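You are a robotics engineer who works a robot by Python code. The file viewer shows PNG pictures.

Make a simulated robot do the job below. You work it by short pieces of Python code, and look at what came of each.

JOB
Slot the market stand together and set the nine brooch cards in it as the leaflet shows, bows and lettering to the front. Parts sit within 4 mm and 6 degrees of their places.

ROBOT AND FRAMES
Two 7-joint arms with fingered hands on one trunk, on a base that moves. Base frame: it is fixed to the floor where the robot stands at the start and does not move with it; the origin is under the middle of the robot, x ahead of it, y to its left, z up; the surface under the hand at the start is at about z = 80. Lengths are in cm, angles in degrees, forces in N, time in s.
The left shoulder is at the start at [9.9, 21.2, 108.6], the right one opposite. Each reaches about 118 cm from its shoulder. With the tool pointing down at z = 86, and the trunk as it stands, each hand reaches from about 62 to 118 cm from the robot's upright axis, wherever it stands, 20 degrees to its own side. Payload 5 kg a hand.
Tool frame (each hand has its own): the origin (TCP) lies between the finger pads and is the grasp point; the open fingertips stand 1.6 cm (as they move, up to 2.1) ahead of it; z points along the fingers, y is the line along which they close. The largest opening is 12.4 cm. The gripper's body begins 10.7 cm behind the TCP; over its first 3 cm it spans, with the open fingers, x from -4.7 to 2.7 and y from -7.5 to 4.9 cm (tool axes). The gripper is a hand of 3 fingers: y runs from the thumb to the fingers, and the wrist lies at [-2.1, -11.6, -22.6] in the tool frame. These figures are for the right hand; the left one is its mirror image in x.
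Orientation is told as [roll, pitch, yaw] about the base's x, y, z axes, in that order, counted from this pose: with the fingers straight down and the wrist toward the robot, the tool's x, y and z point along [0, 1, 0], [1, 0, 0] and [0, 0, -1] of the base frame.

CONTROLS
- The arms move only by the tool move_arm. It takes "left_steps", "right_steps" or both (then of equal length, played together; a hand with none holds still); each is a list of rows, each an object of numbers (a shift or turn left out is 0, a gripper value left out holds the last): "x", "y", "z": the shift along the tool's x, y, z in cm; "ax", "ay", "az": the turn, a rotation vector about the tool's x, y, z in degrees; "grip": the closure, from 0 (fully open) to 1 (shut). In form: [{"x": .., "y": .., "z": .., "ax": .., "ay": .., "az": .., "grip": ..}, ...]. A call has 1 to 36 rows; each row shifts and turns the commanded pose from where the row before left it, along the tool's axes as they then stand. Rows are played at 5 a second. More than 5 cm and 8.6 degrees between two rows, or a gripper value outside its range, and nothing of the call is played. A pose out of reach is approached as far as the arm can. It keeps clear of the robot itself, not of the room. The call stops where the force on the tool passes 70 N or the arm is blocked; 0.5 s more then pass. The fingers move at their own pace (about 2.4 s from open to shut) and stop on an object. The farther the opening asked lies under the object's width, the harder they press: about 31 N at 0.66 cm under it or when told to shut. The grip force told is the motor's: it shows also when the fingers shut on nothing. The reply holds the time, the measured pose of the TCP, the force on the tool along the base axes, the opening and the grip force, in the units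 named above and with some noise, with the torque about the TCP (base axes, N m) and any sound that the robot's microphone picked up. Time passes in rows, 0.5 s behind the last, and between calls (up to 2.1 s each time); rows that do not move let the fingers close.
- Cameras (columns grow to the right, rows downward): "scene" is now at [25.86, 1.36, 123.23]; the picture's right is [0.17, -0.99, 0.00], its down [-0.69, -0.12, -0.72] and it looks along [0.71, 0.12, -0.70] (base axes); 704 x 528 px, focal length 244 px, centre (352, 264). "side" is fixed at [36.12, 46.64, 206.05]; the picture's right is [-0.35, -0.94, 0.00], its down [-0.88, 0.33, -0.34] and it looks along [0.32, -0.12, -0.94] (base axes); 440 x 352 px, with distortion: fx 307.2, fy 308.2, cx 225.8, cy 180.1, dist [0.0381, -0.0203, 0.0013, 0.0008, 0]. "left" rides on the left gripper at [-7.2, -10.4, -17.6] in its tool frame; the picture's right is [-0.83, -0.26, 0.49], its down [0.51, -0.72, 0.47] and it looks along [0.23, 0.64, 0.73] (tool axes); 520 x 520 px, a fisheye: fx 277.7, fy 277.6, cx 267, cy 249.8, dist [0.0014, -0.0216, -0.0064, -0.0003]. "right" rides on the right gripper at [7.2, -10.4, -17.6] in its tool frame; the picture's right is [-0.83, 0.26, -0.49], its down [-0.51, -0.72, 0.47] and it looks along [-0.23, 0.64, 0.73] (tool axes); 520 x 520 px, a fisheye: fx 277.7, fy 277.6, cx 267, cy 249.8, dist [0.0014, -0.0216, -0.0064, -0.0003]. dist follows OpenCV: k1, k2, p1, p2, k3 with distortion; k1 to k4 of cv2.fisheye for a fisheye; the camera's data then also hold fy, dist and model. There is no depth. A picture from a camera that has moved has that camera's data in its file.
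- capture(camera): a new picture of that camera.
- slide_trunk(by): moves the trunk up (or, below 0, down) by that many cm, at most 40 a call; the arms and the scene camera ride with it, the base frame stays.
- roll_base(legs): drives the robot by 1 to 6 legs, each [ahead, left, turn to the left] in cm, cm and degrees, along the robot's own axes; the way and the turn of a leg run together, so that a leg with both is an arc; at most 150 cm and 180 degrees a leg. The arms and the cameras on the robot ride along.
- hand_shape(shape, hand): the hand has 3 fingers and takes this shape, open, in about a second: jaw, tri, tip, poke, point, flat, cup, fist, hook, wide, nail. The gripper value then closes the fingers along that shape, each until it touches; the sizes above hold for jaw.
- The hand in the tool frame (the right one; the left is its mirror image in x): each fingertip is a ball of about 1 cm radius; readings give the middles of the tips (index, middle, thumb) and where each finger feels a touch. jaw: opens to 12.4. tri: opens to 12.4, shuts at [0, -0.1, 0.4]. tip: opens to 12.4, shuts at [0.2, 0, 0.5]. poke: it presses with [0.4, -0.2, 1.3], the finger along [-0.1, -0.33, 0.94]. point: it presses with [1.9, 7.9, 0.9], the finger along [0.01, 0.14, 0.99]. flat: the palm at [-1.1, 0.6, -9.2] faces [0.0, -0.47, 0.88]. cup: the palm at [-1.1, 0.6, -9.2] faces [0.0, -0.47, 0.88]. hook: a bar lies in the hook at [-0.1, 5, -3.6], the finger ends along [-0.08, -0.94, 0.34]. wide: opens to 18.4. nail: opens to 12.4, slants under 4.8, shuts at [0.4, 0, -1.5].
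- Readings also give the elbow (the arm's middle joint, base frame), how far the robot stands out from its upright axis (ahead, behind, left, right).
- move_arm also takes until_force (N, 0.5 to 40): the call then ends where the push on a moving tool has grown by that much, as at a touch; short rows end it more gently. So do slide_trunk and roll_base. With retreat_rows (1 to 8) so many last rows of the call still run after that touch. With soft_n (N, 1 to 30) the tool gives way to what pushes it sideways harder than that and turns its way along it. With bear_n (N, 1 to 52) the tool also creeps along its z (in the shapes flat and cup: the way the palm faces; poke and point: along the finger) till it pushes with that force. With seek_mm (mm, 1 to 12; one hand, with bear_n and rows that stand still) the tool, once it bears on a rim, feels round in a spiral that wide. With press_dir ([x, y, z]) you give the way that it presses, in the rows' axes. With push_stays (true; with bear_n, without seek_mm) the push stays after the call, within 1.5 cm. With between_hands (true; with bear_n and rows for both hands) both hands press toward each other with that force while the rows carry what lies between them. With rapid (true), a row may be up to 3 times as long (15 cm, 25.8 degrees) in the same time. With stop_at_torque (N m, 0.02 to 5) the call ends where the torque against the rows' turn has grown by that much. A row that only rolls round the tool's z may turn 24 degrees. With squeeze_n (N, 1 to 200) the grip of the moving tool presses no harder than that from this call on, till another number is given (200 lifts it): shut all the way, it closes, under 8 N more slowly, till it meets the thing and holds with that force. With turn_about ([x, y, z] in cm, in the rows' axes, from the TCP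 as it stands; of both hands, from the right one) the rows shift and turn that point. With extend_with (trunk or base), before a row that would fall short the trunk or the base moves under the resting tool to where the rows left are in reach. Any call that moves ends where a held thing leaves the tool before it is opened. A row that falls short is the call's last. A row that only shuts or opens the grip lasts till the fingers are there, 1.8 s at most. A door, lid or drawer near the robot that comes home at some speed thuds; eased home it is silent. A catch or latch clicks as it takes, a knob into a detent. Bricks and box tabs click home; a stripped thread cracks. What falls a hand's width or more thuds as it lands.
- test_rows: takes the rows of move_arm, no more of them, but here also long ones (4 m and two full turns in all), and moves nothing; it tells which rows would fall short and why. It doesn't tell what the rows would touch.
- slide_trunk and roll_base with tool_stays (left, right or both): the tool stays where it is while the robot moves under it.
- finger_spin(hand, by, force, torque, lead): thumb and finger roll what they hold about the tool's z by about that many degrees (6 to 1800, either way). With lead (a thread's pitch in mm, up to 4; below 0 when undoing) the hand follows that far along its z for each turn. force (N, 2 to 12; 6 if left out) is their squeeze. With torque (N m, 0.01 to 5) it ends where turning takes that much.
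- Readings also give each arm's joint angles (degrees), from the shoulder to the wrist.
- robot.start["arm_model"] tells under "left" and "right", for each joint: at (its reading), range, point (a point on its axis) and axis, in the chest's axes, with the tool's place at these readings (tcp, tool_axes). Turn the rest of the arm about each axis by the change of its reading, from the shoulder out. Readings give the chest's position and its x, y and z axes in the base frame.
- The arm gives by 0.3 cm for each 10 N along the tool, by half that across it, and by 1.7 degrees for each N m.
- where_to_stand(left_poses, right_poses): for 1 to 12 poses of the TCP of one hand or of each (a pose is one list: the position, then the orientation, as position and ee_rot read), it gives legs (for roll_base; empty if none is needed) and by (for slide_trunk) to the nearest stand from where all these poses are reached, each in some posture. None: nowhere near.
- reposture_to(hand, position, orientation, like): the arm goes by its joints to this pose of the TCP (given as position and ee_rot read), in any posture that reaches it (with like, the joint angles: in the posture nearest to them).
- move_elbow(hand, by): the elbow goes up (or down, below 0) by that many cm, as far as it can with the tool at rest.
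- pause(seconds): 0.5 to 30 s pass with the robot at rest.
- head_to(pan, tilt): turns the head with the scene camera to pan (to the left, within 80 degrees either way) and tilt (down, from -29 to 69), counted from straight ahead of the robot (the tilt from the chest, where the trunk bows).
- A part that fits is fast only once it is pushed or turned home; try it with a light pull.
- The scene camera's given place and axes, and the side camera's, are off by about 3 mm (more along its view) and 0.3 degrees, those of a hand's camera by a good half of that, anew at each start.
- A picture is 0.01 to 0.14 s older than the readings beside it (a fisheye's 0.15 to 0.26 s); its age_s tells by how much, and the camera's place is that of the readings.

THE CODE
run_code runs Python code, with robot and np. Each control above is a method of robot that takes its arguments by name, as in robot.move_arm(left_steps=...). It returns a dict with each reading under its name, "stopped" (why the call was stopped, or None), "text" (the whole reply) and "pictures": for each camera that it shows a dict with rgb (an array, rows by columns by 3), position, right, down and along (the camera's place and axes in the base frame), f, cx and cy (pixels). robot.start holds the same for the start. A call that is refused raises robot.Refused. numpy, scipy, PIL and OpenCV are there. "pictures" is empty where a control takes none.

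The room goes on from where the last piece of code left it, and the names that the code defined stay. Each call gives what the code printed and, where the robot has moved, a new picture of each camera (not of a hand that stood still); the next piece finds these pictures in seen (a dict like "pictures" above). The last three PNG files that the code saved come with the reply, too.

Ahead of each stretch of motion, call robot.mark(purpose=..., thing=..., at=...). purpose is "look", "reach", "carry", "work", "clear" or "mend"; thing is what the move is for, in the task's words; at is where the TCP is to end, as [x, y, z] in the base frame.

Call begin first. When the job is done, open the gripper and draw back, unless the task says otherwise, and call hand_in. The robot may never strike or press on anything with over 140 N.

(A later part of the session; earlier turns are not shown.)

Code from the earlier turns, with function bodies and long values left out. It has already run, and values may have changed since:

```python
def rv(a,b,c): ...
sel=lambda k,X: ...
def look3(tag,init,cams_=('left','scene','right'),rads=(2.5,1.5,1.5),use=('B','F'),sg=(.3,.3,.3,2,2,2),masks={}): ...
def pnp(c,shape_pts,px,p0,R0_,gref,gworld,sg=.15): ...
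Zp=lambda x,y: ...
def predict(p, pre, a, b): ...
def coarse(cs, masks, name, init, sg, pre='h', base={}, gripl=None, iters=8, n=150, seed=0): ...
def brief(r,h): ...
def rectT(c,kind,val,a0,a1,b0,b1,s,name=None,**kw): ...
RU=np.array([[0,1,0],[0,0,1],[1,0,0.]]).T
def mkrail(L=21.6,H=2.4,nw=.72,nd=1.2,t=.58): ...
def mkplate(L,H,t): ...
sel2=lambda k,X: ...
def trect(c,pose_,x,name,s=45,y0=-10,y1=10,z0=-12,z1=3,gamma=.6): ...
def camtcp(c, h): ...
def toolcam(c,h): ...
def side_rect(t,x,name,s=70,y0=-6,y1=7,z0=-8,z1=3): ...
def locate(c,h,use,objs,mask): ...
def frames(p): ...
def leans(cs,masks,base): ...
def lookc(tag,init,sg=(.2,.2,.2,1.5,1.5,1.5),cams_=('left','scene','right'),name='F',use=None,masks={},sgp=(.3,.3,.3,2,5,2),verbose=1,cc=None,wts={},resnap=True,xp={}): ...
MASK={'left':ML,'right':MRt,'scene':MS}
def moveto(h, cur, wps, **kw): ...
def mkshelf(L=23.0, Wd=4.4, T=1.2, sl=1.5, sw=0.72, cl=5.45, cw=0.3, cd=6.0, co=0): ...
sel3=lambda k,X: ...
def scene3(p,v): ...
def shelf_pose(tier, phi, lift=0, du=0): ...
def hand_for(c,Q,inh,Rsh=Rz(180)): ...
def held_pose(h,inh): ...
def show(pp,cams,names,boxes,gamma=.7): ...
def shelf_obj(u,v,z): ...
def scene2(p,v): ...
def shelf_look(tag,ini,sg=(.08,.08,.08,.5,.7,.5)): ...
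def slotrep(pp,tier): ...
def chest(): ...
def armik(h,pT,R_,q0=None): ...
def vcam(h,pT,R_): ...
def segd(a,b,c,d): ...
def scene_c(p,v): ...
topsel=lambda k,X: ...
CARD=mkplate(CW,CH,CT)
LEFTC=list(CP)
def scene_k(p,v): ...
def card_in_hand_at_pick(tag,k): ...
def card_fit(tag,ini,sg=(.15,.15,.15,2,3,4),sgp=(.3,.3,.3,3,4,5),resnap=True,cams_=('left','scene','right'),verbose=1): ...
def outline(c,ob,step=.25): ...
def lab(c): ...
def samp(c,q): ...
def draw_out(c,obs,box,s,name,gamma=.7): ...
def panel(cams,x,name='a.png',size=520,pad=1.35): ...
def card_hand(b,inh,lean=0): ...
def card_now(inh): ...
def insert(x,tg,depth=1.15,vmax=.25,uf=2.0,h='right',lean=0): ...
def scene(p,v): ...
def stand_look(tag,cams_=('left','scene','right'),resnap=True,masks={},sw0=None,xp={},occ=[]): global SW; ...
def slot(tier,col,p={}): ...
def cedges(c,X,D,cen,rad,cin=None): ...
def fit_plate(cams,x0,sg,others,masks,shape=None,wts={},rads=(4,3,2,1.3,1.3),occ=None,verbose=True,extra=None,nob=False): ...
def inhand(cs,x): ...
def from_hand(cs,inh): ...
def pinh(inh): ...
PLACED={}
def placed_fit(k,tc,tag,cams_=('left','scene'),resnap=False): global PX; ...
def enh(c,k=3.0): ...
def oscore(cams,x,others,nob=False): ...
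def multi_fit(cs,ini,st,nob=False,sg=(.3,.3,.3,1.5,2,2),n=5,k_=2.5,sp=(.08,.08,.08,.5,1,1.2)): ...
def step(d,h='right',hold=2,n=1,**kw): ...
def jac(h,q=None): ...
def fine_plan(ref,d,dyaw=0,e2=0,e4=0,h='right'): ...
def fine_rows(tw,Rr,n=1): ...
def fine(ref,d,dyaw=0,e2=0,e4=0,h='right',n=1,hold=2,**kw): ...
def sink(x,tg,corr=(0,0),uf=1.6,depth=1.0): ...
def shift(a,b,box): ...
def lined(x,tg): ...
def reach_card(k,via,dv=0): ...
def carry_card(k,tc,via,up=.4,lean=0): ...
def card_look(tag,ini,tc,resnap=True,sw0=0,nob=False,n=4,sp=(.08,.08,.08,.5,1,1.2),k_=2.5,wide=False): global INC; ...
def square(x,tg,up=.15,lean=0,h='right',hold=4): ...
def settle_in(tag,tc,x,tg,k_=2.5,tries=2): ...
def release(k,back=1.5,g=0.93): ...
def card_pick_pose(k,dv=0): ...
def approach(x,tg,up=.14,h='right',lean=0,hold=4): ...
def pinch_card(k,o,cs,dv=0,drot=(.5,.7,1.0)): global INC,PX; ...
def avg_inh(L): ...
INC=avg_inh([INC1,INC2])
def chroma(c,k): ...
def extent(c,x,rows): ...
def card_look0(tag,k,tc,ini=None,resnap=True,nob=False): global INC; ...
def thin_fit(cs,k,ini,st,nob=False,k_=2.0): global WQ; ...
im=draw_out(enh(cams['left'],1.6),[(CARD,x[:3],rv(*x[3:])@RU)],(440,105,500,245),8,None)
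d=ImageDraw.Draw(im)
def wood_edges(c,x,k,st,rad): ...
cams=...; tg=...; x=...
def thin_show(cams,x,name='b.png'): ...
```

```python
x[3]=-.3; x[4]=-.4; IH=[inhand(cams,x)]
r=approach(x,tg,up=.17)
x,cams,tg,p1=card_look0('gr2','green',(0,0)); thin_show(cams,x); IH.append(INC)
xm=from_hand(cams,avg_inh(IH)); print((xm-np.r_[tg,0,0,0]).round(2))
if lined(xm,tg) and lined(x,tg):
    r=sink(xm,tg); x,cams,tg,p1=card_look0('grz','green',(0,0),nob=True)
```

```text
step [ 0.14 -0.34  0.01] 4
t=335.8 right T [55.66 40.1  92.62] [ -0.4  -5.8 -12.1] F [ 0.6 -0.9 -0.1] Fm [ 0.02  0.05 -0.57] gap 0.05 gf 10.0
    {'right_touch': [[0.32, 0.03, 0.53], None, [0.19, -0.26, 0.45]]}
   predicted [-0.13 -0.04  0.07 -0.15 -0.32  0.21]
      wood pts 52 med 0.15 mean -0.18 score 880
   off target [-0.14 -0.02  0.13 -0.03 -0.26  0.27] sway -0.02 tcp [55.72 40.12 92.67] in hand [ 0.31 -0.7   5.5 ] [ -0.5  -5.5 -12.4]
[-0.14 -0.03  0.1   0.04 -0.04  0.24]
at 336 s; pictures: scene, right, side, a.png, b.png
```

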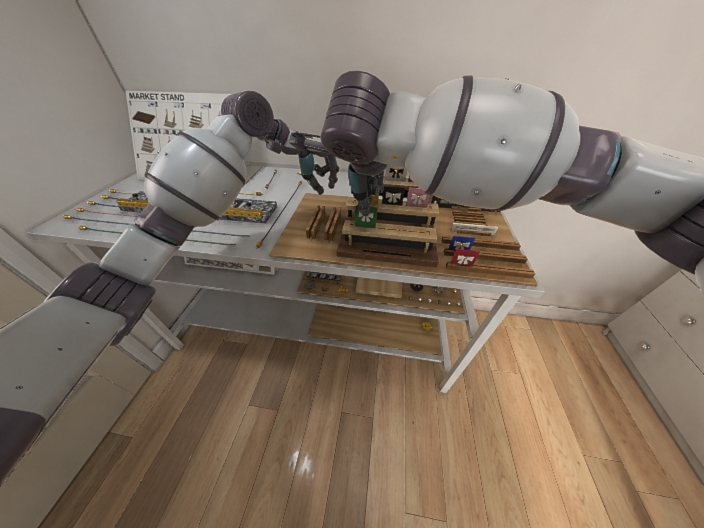

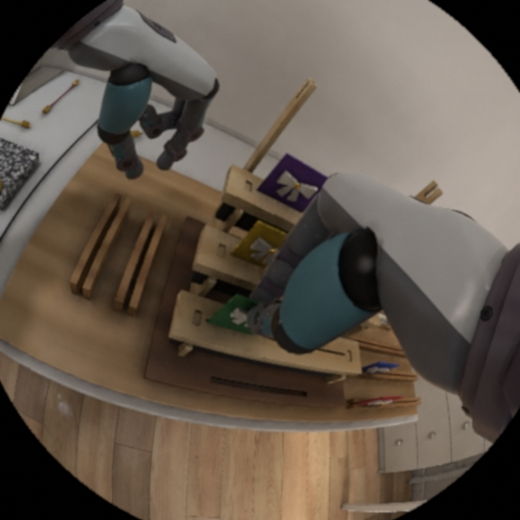

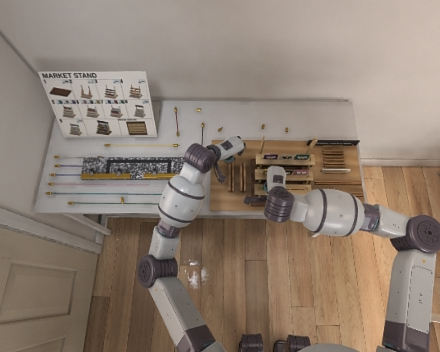

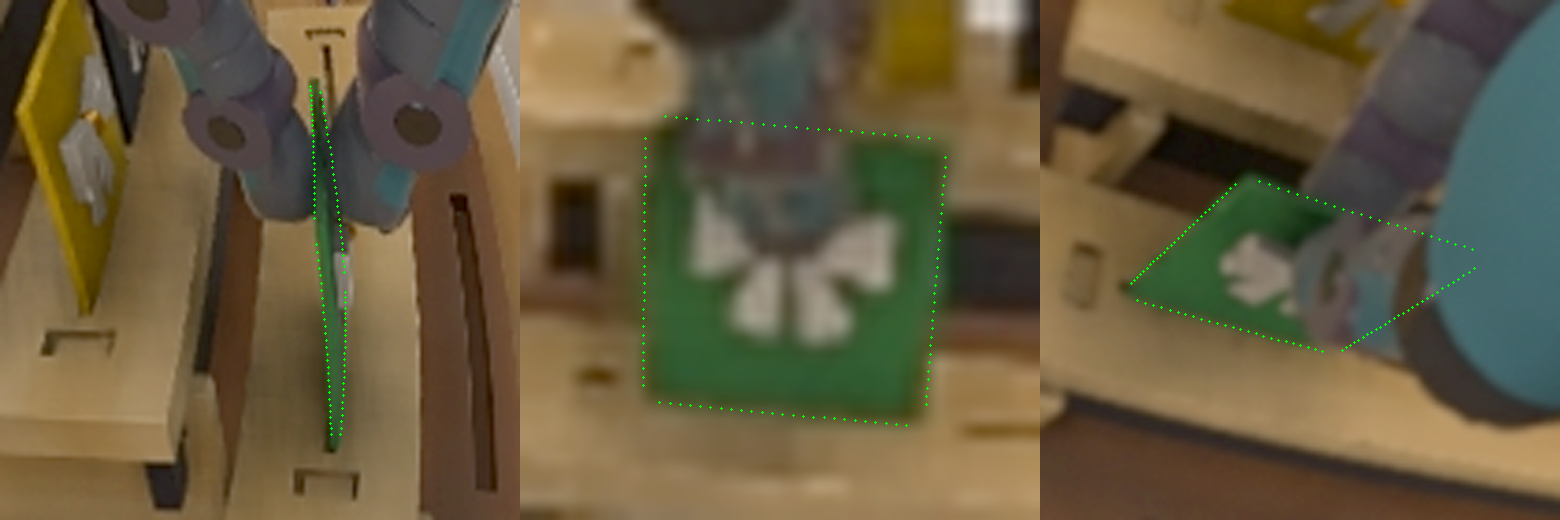

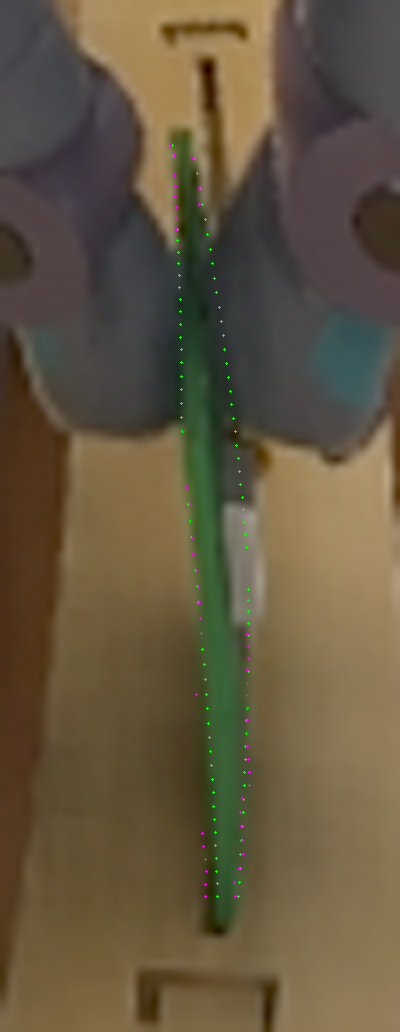

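```python
def creep(k,tc,tag,x,tg,look,tries=2):
    for i in range(tries):
        d=(tg-x[:3])*[.85,.85,0]; d[2]=np.clip(tg[2]+.12-x[2],-.1,.1)
        r=step(d,n=5,hold=3)
        x,cams,tg,p1=look(tag+str(i)); IH.append(INC)
        xm=from_hand(cams,avg_inh(IH)); print('   mean',(xm-np.r_[tg,0,0,0]).round(2)); x=(x+xm)/2
        if lined(x,tg):
            r=sink(x,tg); return look(tag+'z',nob=True)
    return x,cams,tg,p1
x,cams,tg,p1=creep('green',(0,0),'grc',xm,tg,lambda t,nob=False:card_look0(t,'green',(0,0),nob=nob)); thin_show(cams,x)
```

```text
t=337.5 right T [55.82 40.07 92.62] [ -0.4  -5.8 -12.1] F [-0.3 -0.8 -0.4] Fm [ 0.08 -0.04  0.27] gap 0.0 gf 10.1
    {'right_touch': [[0.28, -0.03, 0.46], None, [0.34, -0.23, 0.43]]}
   dq [ 0.   0.   0.  -0.2  0.  -0.1 -0.1]
   predicted [-0.04 -0.01  0.13 -0.04 -0.25  0.27]
      wood pts 41 med 0.12 mean -0.11 score 875
   off target [-0.07  0.08  0.2   0.41  0.18 -0.88] sway -0.02 tcp [55.82 40.13 92.67] in hand [ 0.38 -0.74  5.42] [ -0.9  -6.  -11.2]
   mean [-0.05  0.02  0.14  0.16  0.04 -0.13]
t=339.2 right T [55.79 39.95 92.62] [ -0.4  -5.8 -12.1] F [-0.4  0.3  0. ] Fm [-0.06 -0.04 -0.08] gap 0.0 gf 9.6
    {'right_touch': [[0.31, 0.03, 0.5], None, [0.34, -0.27, 0.33]]}
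   dq [ 0.   0.1  0.   0.   0.  -0.1 -0.1]
   predicted [-0.02 -0.04  0.2   0.42  0.16 -0.87]
      wood pts 37 med 0.12 mean -0.1 score 867
   off target [-0.06 -0.02  0.2   0.55  0.73 -0.75] sway -0.03 tcp [55.87 40.   92.67] in hand [ 0.39 -0.79  5.42] [ -0.9  -6.6 -11.3]
   mean [-0.01 -0.09  0.15  0.26  0.19 -0.28]
t=341.4 right T [55.87 40.02 91.58] [ -0.4  -5.8 -12.1] F [-0.4  0.2  1. ] gap 0.0 gf 10.1 STOP stopped in row 8 (right hand): the force on the tool changed by as much as was asked; the commanded pose now l
    {'right_touch': [[0.31, 0.02, 0.5], None, [0.3, -0.27, 0.43]]}
   predicted [-0.06  0.02 -0.82  0.57  0.72 -0.72]
      wood pts 42 med 0.15 mean 0.09 score 530
   off target [-0.01 -0.12 -0.8  -0.55  0.14 -0.55] sway -0.0 tcp [55.87 40.05 91.65] in hand [ 0.27 -0.7   5.41] [  0.1  -5.8 -11.6]
at 341 s; pictures: scene, right, side, a.png, b.png
```

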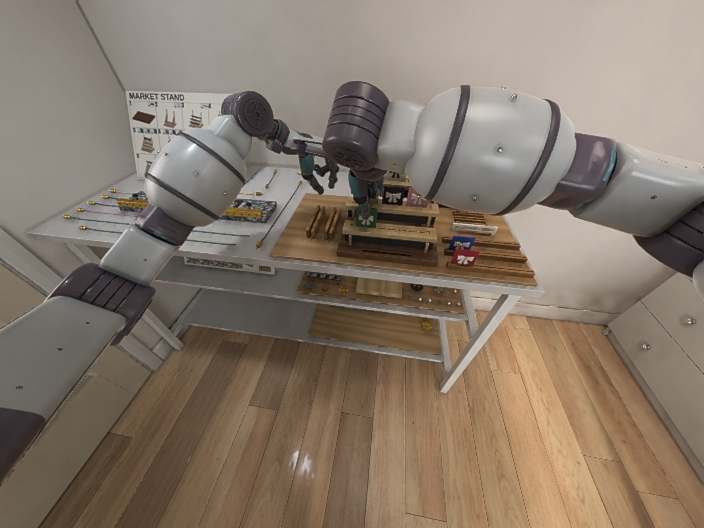

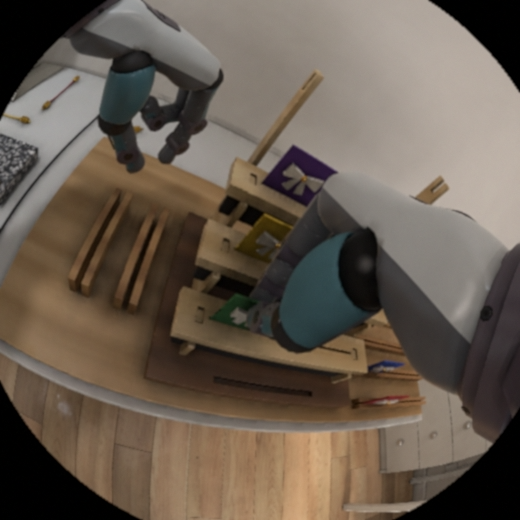

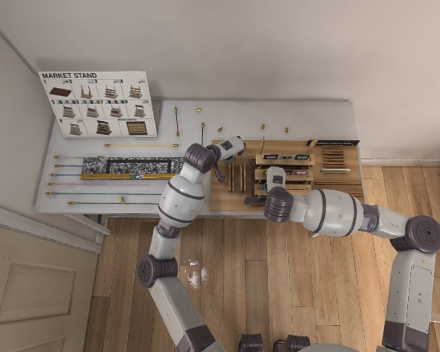

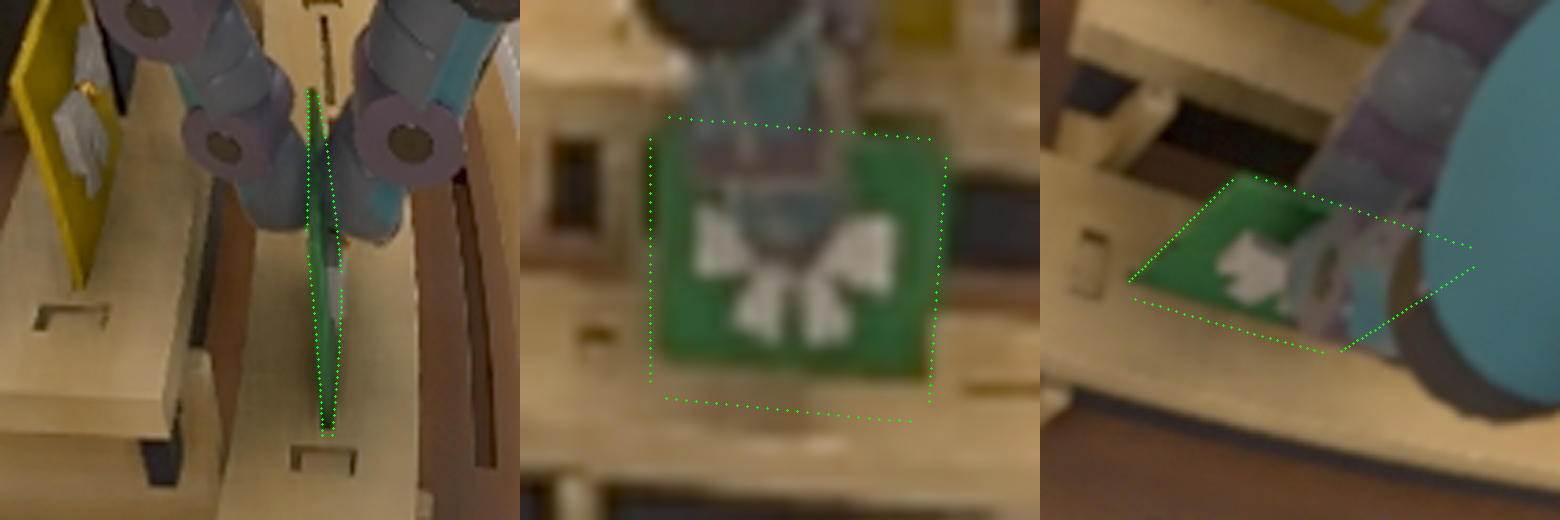

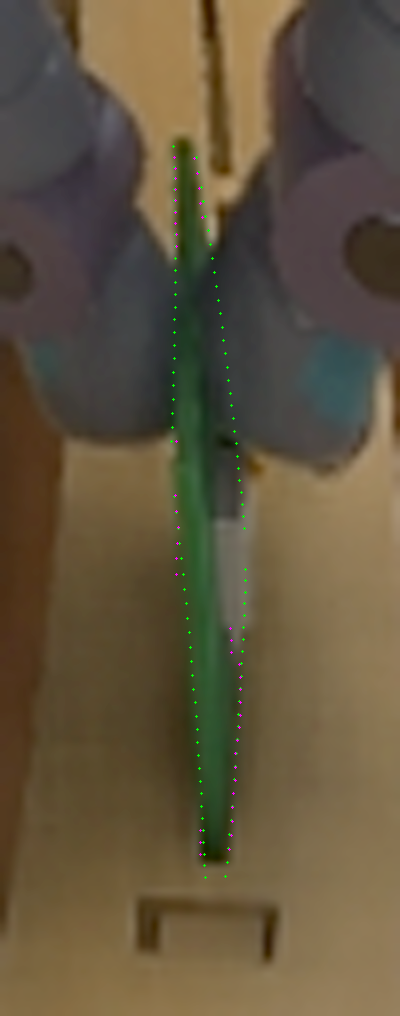

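```python
r=release('green')
o,cs=reach_card('red',[[52.5,31,95],[51,20,93.3]])
draw(cs['r'],[o[k] for k in LEFTC],(90,180,370,400),4,'r.png',MASK['right'],.7,list(o.values()))
xx,c_=placed_fit('green',(0,0),'pk'); panel(c_,xx,'b.png')
```

```text
open 0.79 None
t=344.4 right T [54.33 40.01 94.83] [ -0.4  -5.9 -12. ] F [ 0.3  0.  -0.2] gap 0.85 gf 0.0
t=346.8 right T [50.43 16.05 86.55] [  0.2  -5.4 -10.7] F [-0.2 -0.1  0.3] Fm [0.26 0.26 0.15] gap 1.65 gf 0.0
   tips [[0.14, 1.81, 0.46], [-1.29, -0.38, -5.77], [-0.01, -1.88, 0.33]] None
tcp by camera [50.36 16.1  86.73] [  0.1  -5.4 -10.7]  pinch point [50.63 16.36 86.07]  in tool [0.31 0.15 0.67] {'u': np.float64(0.01), 'v': np.float64(0.01), 'b': np.float64(-0.9)}
plate [55.8  40.37 86.04  0.09 -0.68  0.09] sd [0.03 0.07 0.25 0.94 0.6  0.38] {'left': '24/0.52', 'scene': '42/0.38'}
   green off [ 0.   -0.04 -0.95] tilt [ 0.1 -0.7  0.1] sway -0.13
at 347 s; pictures: scene, right, side, r.png, b.png
```

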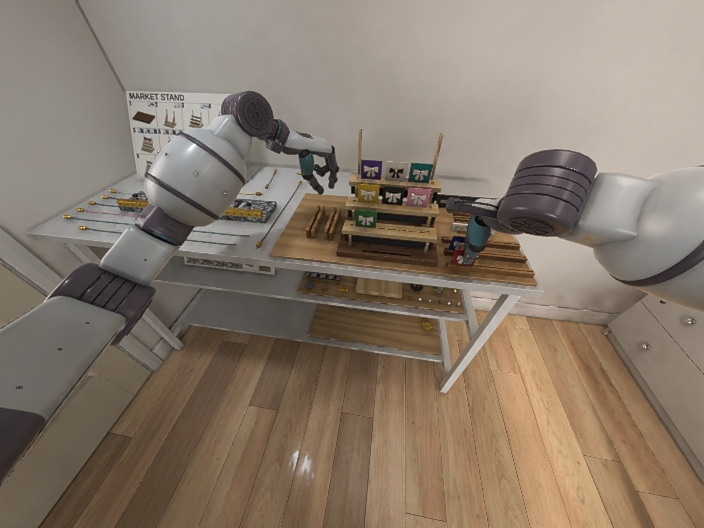

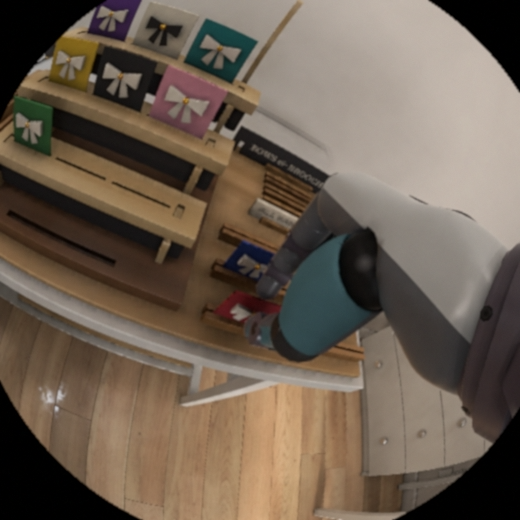

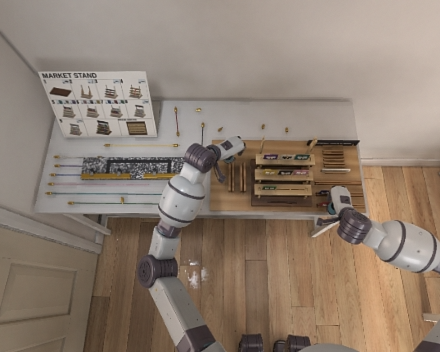

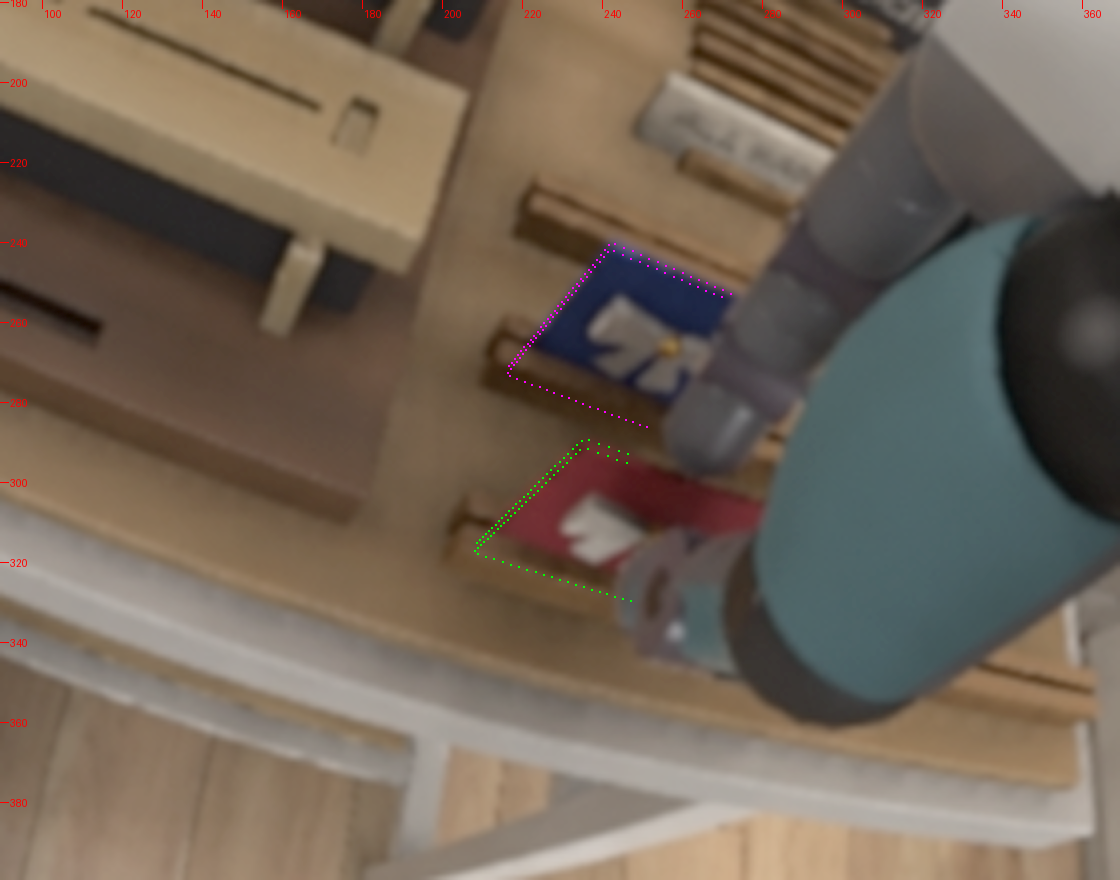

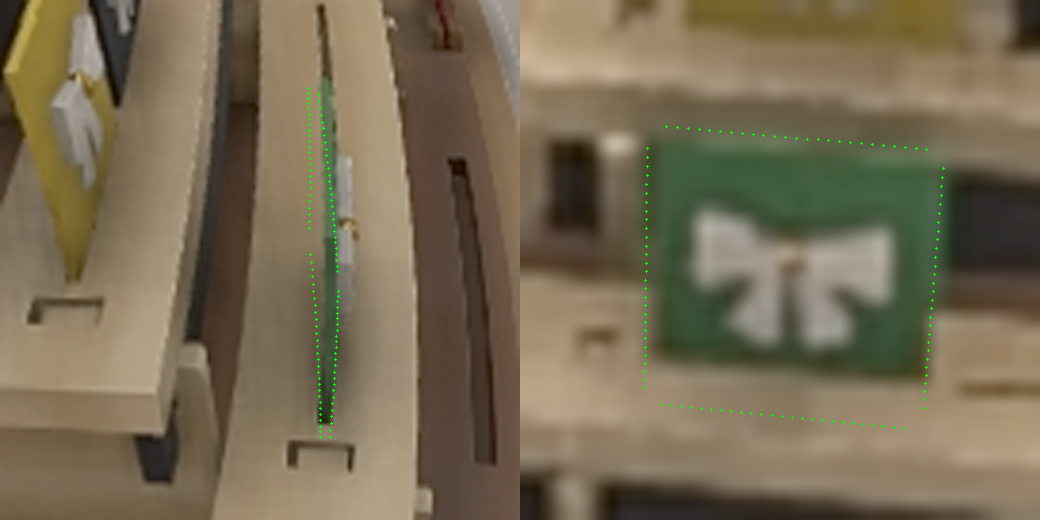

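```python
PLACED['green']=(CARD,slot(0,0)+[.05,-.03,-.96],rv(0,-3.3,0)@RU)
r=pinch_card('red',o,cs,drot=(.3,.5,1.6))
r=carry_card('red',(0,1),lambda pH:[[52.6,26,94.8],pH+[-1.3,-1.8,1.4]],up=.6)
x,cams,tg,p1=card_look0('rd1','red',(0,1)); thin_show(cams,x); IH=[INC]
```

```text
t=348.7 right T [50.61 16.2  86.75] [  0.1  -5.4 -10.7] F [-0.1 -0.4  0.5] Fm [-0.01  0.25  0.16] gap 0.0 gf 9.7
    {'right_touch': [[0.15, 0.0, 0.43], None, [0.21, -0.15, 0.36]]}
   corr [ 0.16  0.13 -0.21] [[0.41, 0.7, 0.57], [-1.32, -0.48, -6.43], [-0.02, -1.02, 0.25]]
   expect [ 0.16 -0.52  5.55] [ -0.1  -6.  -12.3]
t=349.6 right T [50.74 16.19 88.85] [  0.1  -5.4 -10.7] F [ 0.2 -0.8 -0.8] gap 0.0 gf 9.8
    {'right_touch': [[0.22, -0.01, 0.61], None, [0.21, -0.2, 0.38]]}
t=352.3 right T [55.79 34.38 93.44] [ -0.2  -6.2 -11.9] F [ 0.3 -0.1 -0.2] Fm [-0.32  0.01 -0.22] gap 0.0 gf 10.1
    {'right_touch': [[0.22, -0.02, 0.54], None, [0.16, -0.26, 0.36]]}
   predicted [ 0.14  0.14  0.87 -0.15 -0.11  0.51]
      wood pts 40 med 0.14 mean 0.31 score 878
   off target [ 0.09  0.21  0.85 -0.74 -1.21 -0.28] sway -0.07 tcp [55.81 34.44 93.43] in hand [ 0.22 -0.58  5.55] [  0.3  -4.8 -11.6]
at 352 s; pictures: scene, right, side, a.png, b.png
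```

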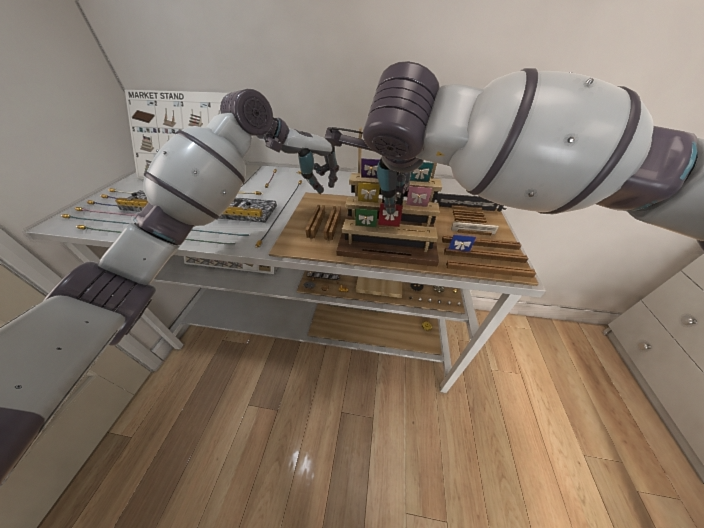

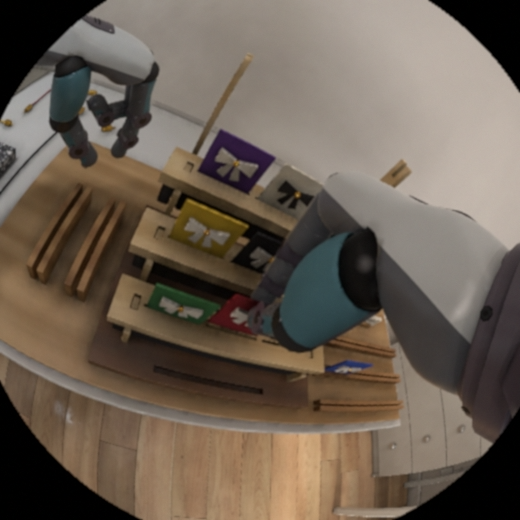

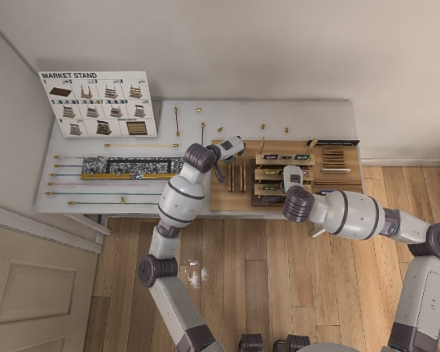

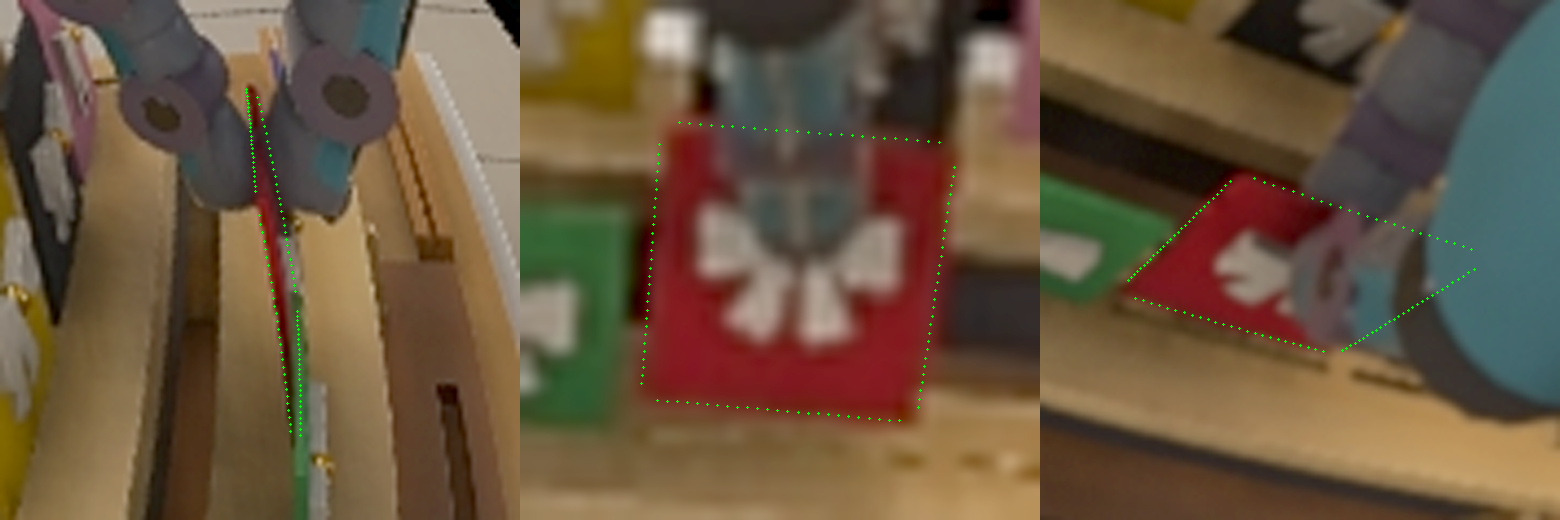

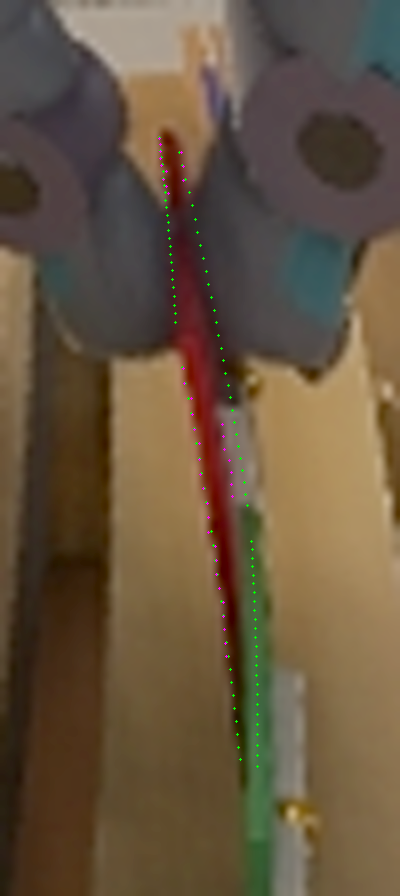

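```python
_we=wood_edges
def wood_edges(c,x,k,st,rad):
    I,J,F,q,n=_we(c,x,k,st,rad); ob=(CARD,np.array(x[:3]),rv(*x[3:])@RU)
    B=proj(c,ob[1]+np.array([[a,b,-.4] for a in(-1.9,1.9) for b in(1.9,4.7)])@ob[2].T)
    keep=~((n[:,0]>0)&(q[:,1]>B[:,1].min()-1)&(q[:,1]<B[:,1].max()+1)); return I[keep],J[keep],F[keep],q[keep],n[keep]
x,cams,tg,p1=card_look0('rd1','red',(0,1),ini=x,resnap=False); IH=[INC]
r=approach(x,tg,up=.24)
x,cams,tg,p1=card_look0('rd2','red',(0,1)); thin_show(cams,x); IH.append(INC)
xm=from_hand(cams,avg_inh(IH)); print((xm-np.r_[tg,0,0,0]).round(2))
if lined(xm,tg) and lined(x,tg):
    r=sink(xm,tg); x,cams,tg,p1=card_look0('rdz','red',(0,1),nob=True)
```

```text
predicted [ 0.09  0.21  0.85 -0.74 -1.21 -0.28]
      wood pts 33 med 0.13 mean 0.02 score 888
   off target [ 0.08  0.21  0.87 -0.8  -1.15 -0.42] sway -0.07 tcp [55.81 34.44 93.43] in hand [ 0.21 -0.59  5.54] [  0.3  -4.8 -11.4]
   step [ 0.04 -0.29 -0.38] 5
t=354.4 right T [55.77 34.16 92.7 ] [  0.5  -5.1 -12. ] F [ 0.2 -0.5  1.2] Fm [ 0.02 -0.13 -0.13] gap 0.0 gf 9.9
    {'right_touch': [[0.17, -0.04, 0.5], None, [0.23, -0.28, 0.4]]}
   predicted [-0.06  0.07  0.13  0.   -0.18 -0.52]
      wood pts 26 med 0.16 mean 0.07 score 885
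   off target [-0.09  0.13  0.19  0.54  0.15 -0.58] sway -0.07 tcp [55.77 34.22 92.69] in hand [ 0.26 -0.63  5.48] [ -0.1  -5.3 -11.3]
[-0.08  0.1   0.16  0.27 -0.01 -0.55]
at 354 s; pictures: scene, right, side, a.png, b.png
```

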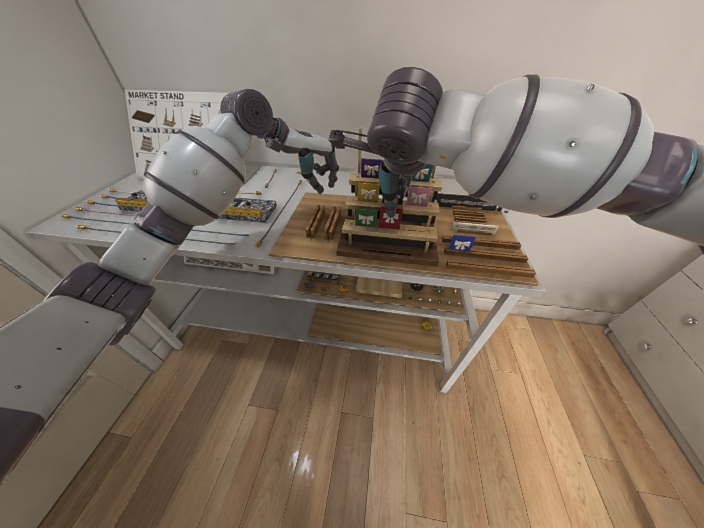

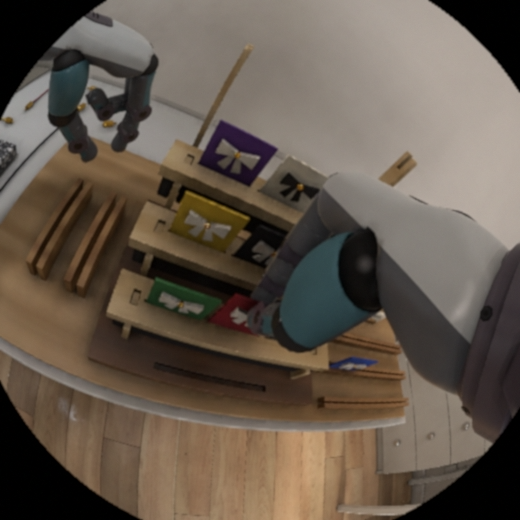

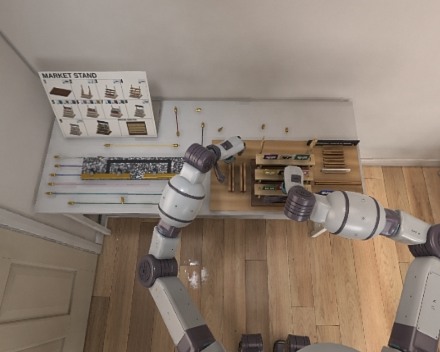

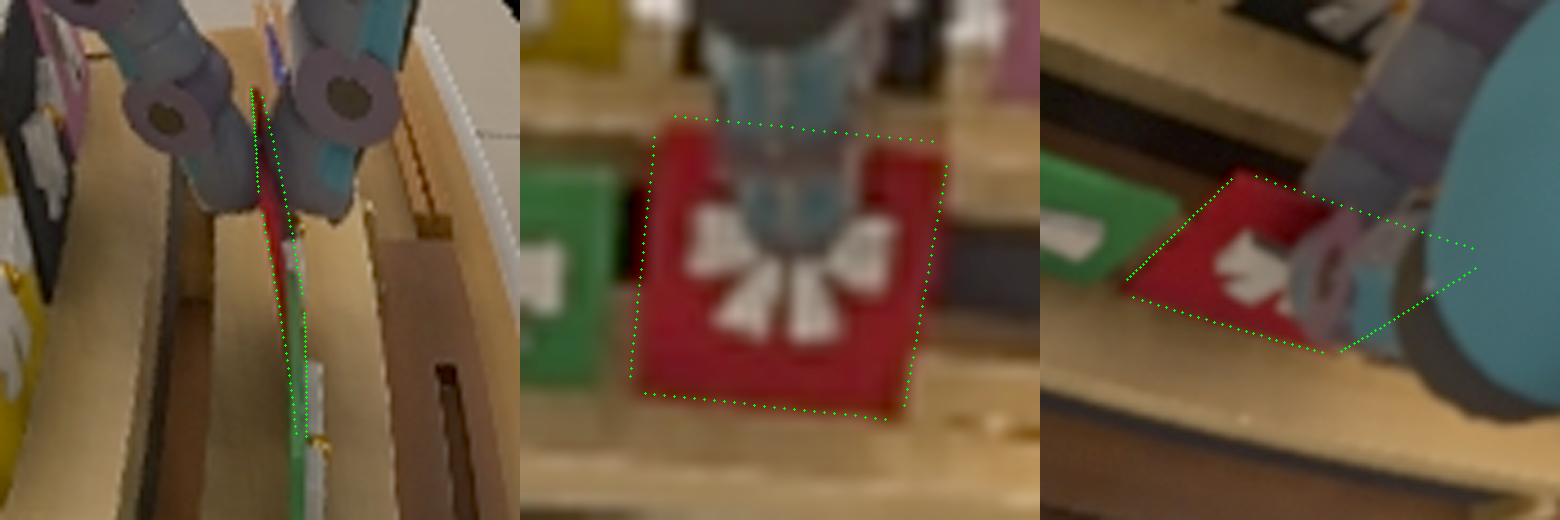

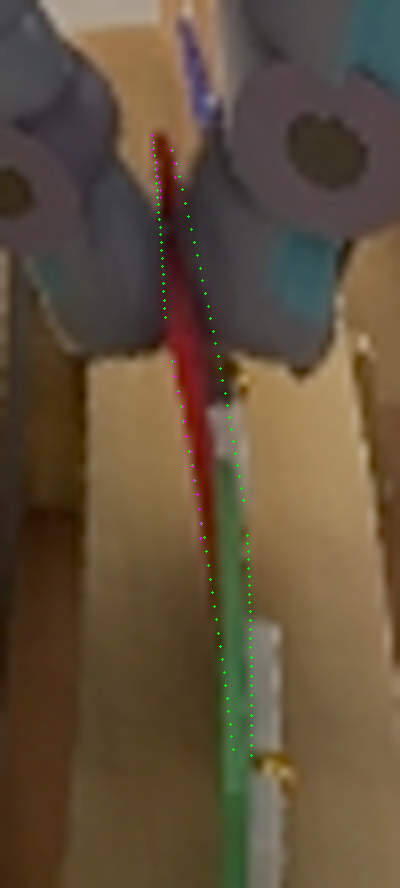

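```python
x,cams,tg,p1=creep('red',(0,1),'rdc',xm,tg,lambda t,nob=False:card_look0(t,'red',(0,1),nob=nob)); thin_show(cams,x)
```

```text
t=356.1 right T [55.83 34.14 92.63] [  0.5  -5.1 -12. ] F [ 0.4  0.5 -0.8] Fm [-0.14 -0.19  0.27] gap 0.0 gf 10.1
    {'right_touch': [[0.18, 0.11, 0.44], None, [0.22, -0.31, 0.47]]}
   dq [ 0.   0.1  0.  -0.1  0.  -0.1 -0.1]
   predicted [ 0.02  0.05  0.19  0.59  0.13 -0.56]
      wood pts 30 med 0.14 mean 0.07 score 886
   off target [ 0.04  0.04  0.16  0.33  0.01 -1.26] sway -0.12 tcp [55.88 34.14 92.69] in hand [ 0.26 -0.61  5.51] [  0.1  -5.1 -10.6]
   mean [ 0.04  0.02  0.16  0.32 -0.02 -0.77]
t=357.8 right T [55.79 34.04 92.65] [  0.5  -5.1 -12. ] F [-0.2  0.7 -0.2] Fm [0.1  0.09 0.34] gap 0.0 gf 9.9
    {'right_touch': [[0.2, 0.0, 0.48], None, [0.22, -0.31, 0.39]]}
   dq [0.  0.1 0.  0.2 0.  0.  0. ]
   predicted [-0.04 -0.09  0.15  0.33  0.07 -1.28]
      wood pts 29 med 0.12 mean 0.03 score 886
   off target [-0.05 -0.1   0.17  0.1   0.14 -1.32] sway -0.11 tcp [55.81 34.02 92.68] in hand [ 0.24 -0.62  5.49] [  0.3  -5.1 -10.6]
   mean [-0.04 -0.1   0.16  0.26  0.07 -0.92]
at 358 s; pictures: scene, side, a.png, b.png
```

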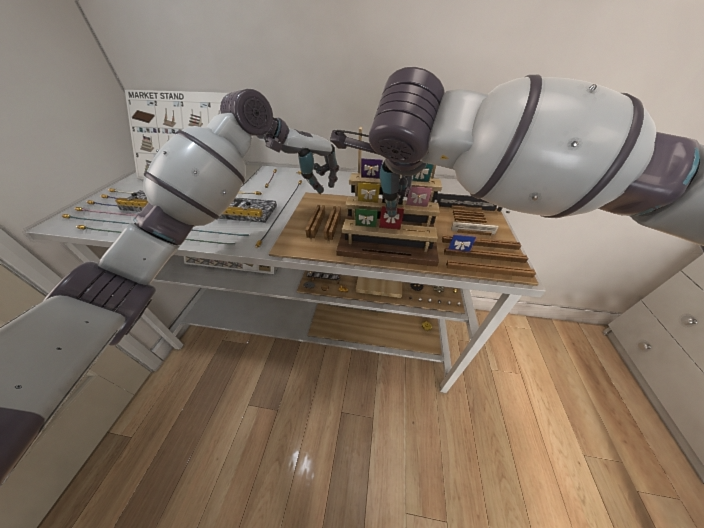

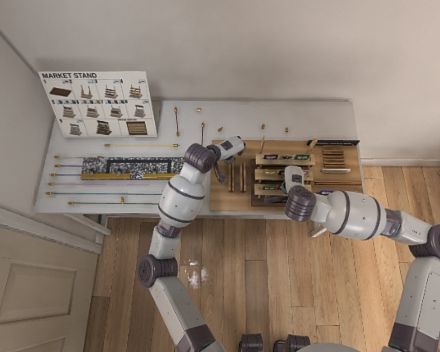

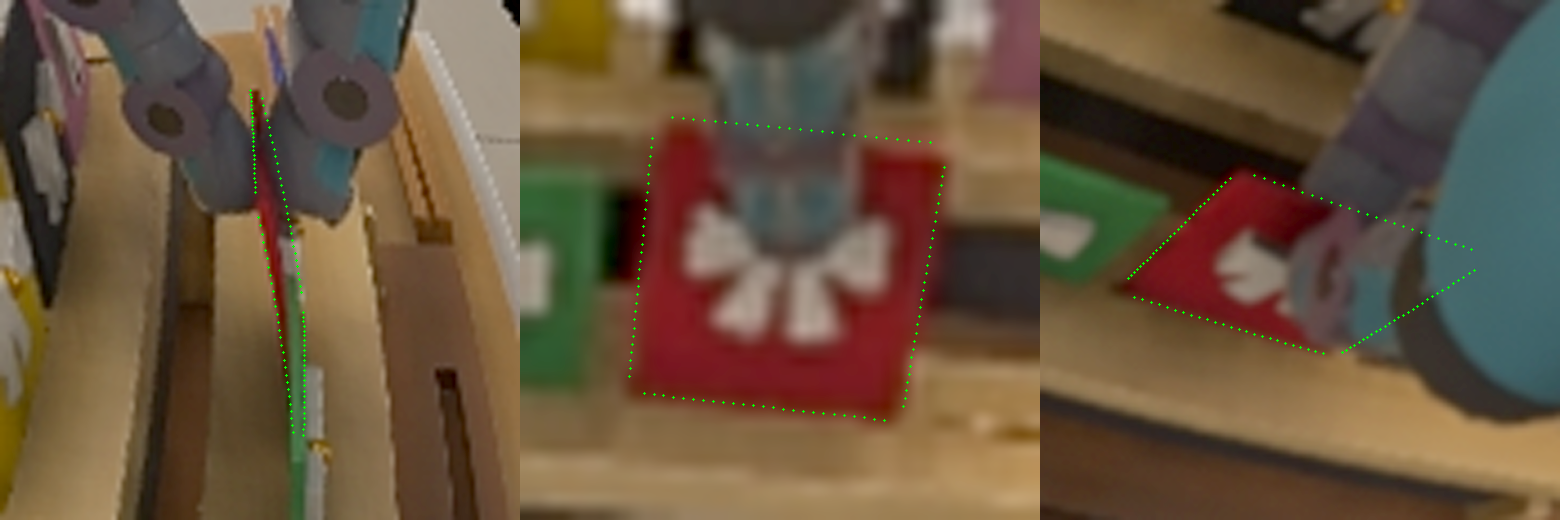

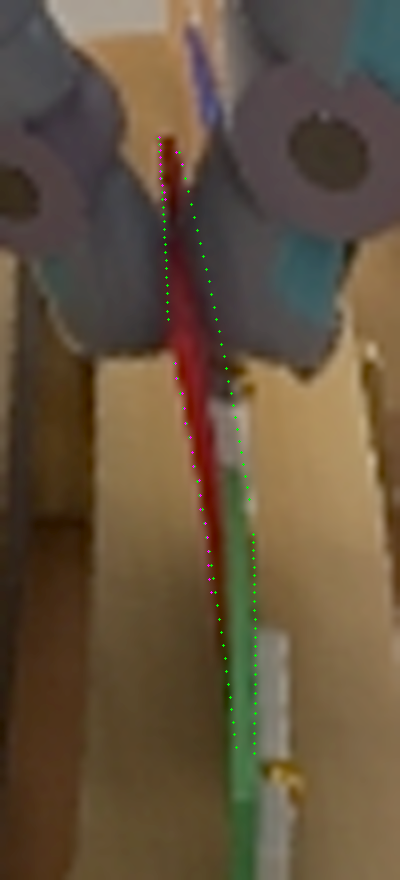

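```python
xm=from_hand(cams,avg_inh(IH)); xm[3]=0; xm[4]=0; xm[5]=-.8; xm[:2]=tg[:2]+(xm[:2]-tg[:2])*.8
r=square(xm,tg,up=.14)
x,cams,tg,p1=card_look0('rd4','red',(0,1)); thin_show(cams,x); IH.append(INC)
xm=from_hand(cams,avg_inh(IH)); print((xm-np.r_[tg,0,0,0]).round(2))
if lined(xm,tg):
    r=sink(xm,tg); x,cams,tg,p1=card_look0('rdz','red',(0,1),nob=True)
```

```text
step [ 0.04  0.08 -0.02] 4
t=359.5 right T [55.92 34.12 92.63] [  0.3  -4.6 -10.9] F [-1.   0.8 -0.2] Fm [ 0.02 -0.3   0.12] gap 0.0 gf 10.1
    {'right_touch': [[0.24, -0.03, 0.53], None, [0.17, -0.13, 0.32]]}
   predicted [-0.09  0.02  0.16  0.03  0.6  -0.29]
      wood pts 25 med 0.1 mean 0.05 score 888
   off target [-0.09 -0.06  0.13 -0.58  0.77 -0.89] sway -0.1 tcp [55.83 34.15 92.68] in hand [ 0.16 -0.61  5.52] [  1.   -5.2 -10.1]
[-0.08  0.    0.15  0.04  0.58 -0.09]
at 360 s; pictures: scene, side, a.png, b.png
```

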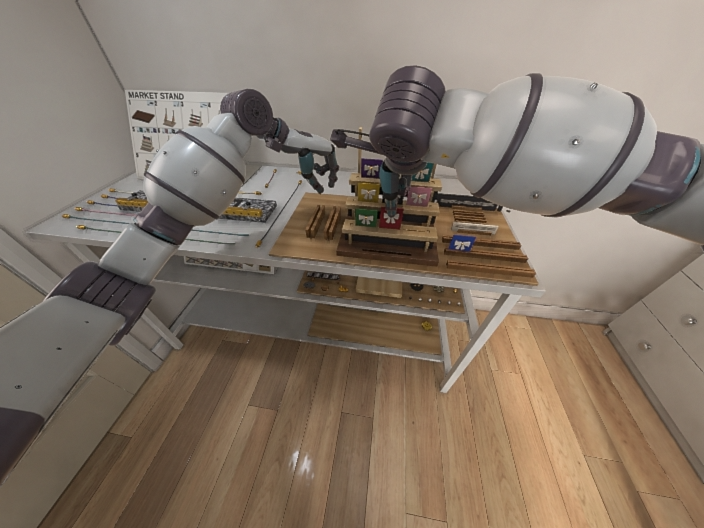

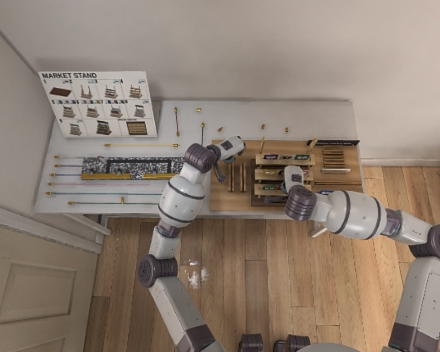

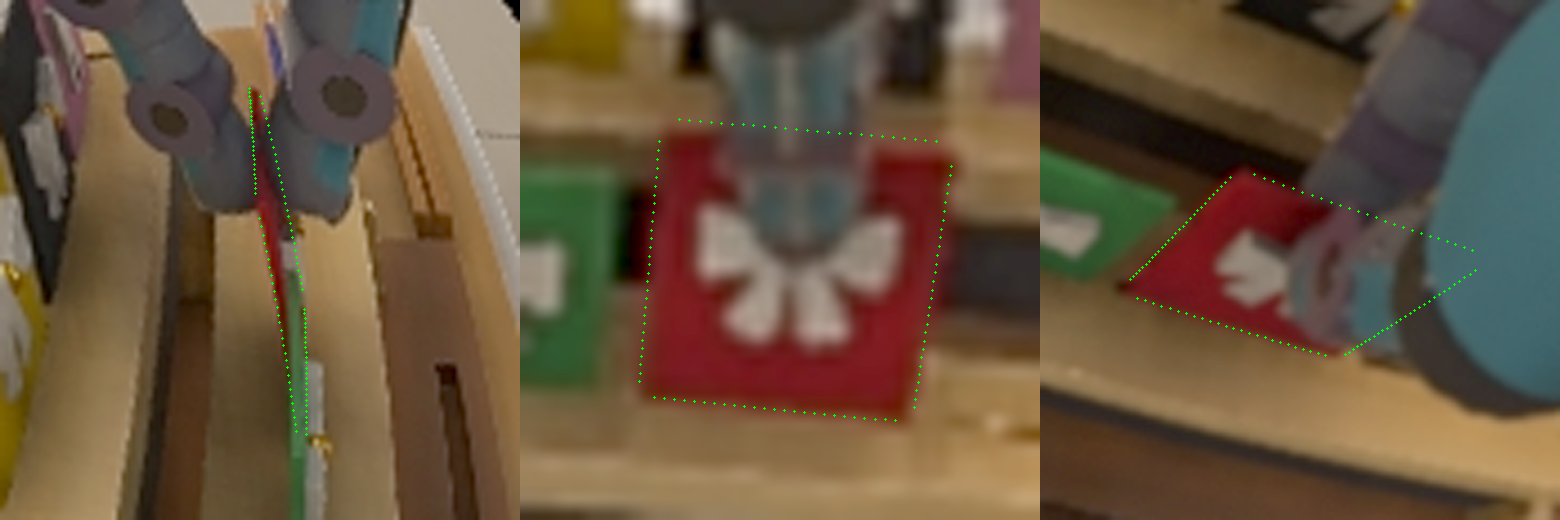

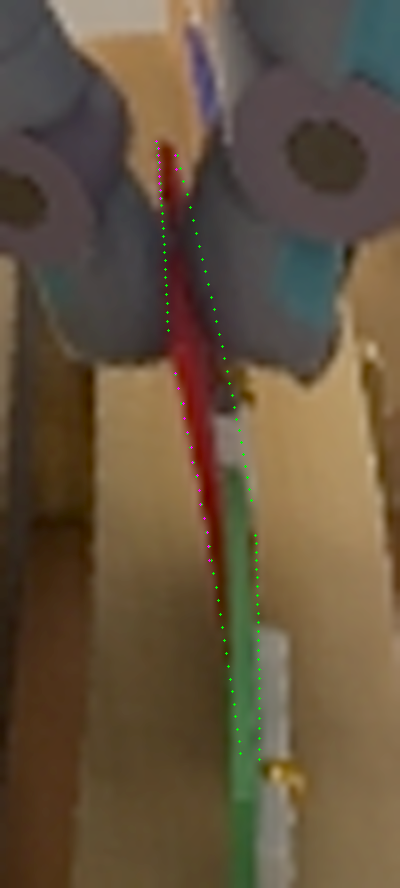

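```python
r=step([0.06,0.01,-0.03],n=4,hold=3)
x,cams,tg,p1=card_look0('rd5','red',(0,1)); thin_show(cams,x); IH.append(INC)
xm=from_hand(cams,avg_inh(IH)); print((xm-np.r_[tg,0,0,0]).round(2))
if lined(xm,tg):
    r=sink(xm,tg); x,cams,tg,p1=card_look0('rdz','red',(0,1),nob=True)
```

```text
t=361.0 right T [55.8  34.17 92.58] [  0.3  -4.6 -10.9] F [ 0.2  0.6 -0.1] Fm [ 0.26 -0.22 -0.07] gap 0.0 gf 10.0
    {'right_touch': [[0.28, 0.01, 0.51], None, [0.11, -0.22, 0.4]]}
   dq [ 0.  -0.1 -0.1  0.  -0.1  0.   0.1]
   predicted [-0.09  0.02  0.03 -0.54  0.76 -0.85]
      wood pts 28 med 0.14 mean 0.09 score 857
   off target [-0.04 -0.05  0.05 -1.21  0.23 -0.43] sway -0.1 tcp [55.82 34.23 92.58] in hand [ 0.1  -0.54  5.51] [  1.5  -4.5 -10.5]
[-0.08  0.07  0.05 -0.13  0.51 -0.11]
at 361 s; pictures: scene, side, a.png, b.png
```

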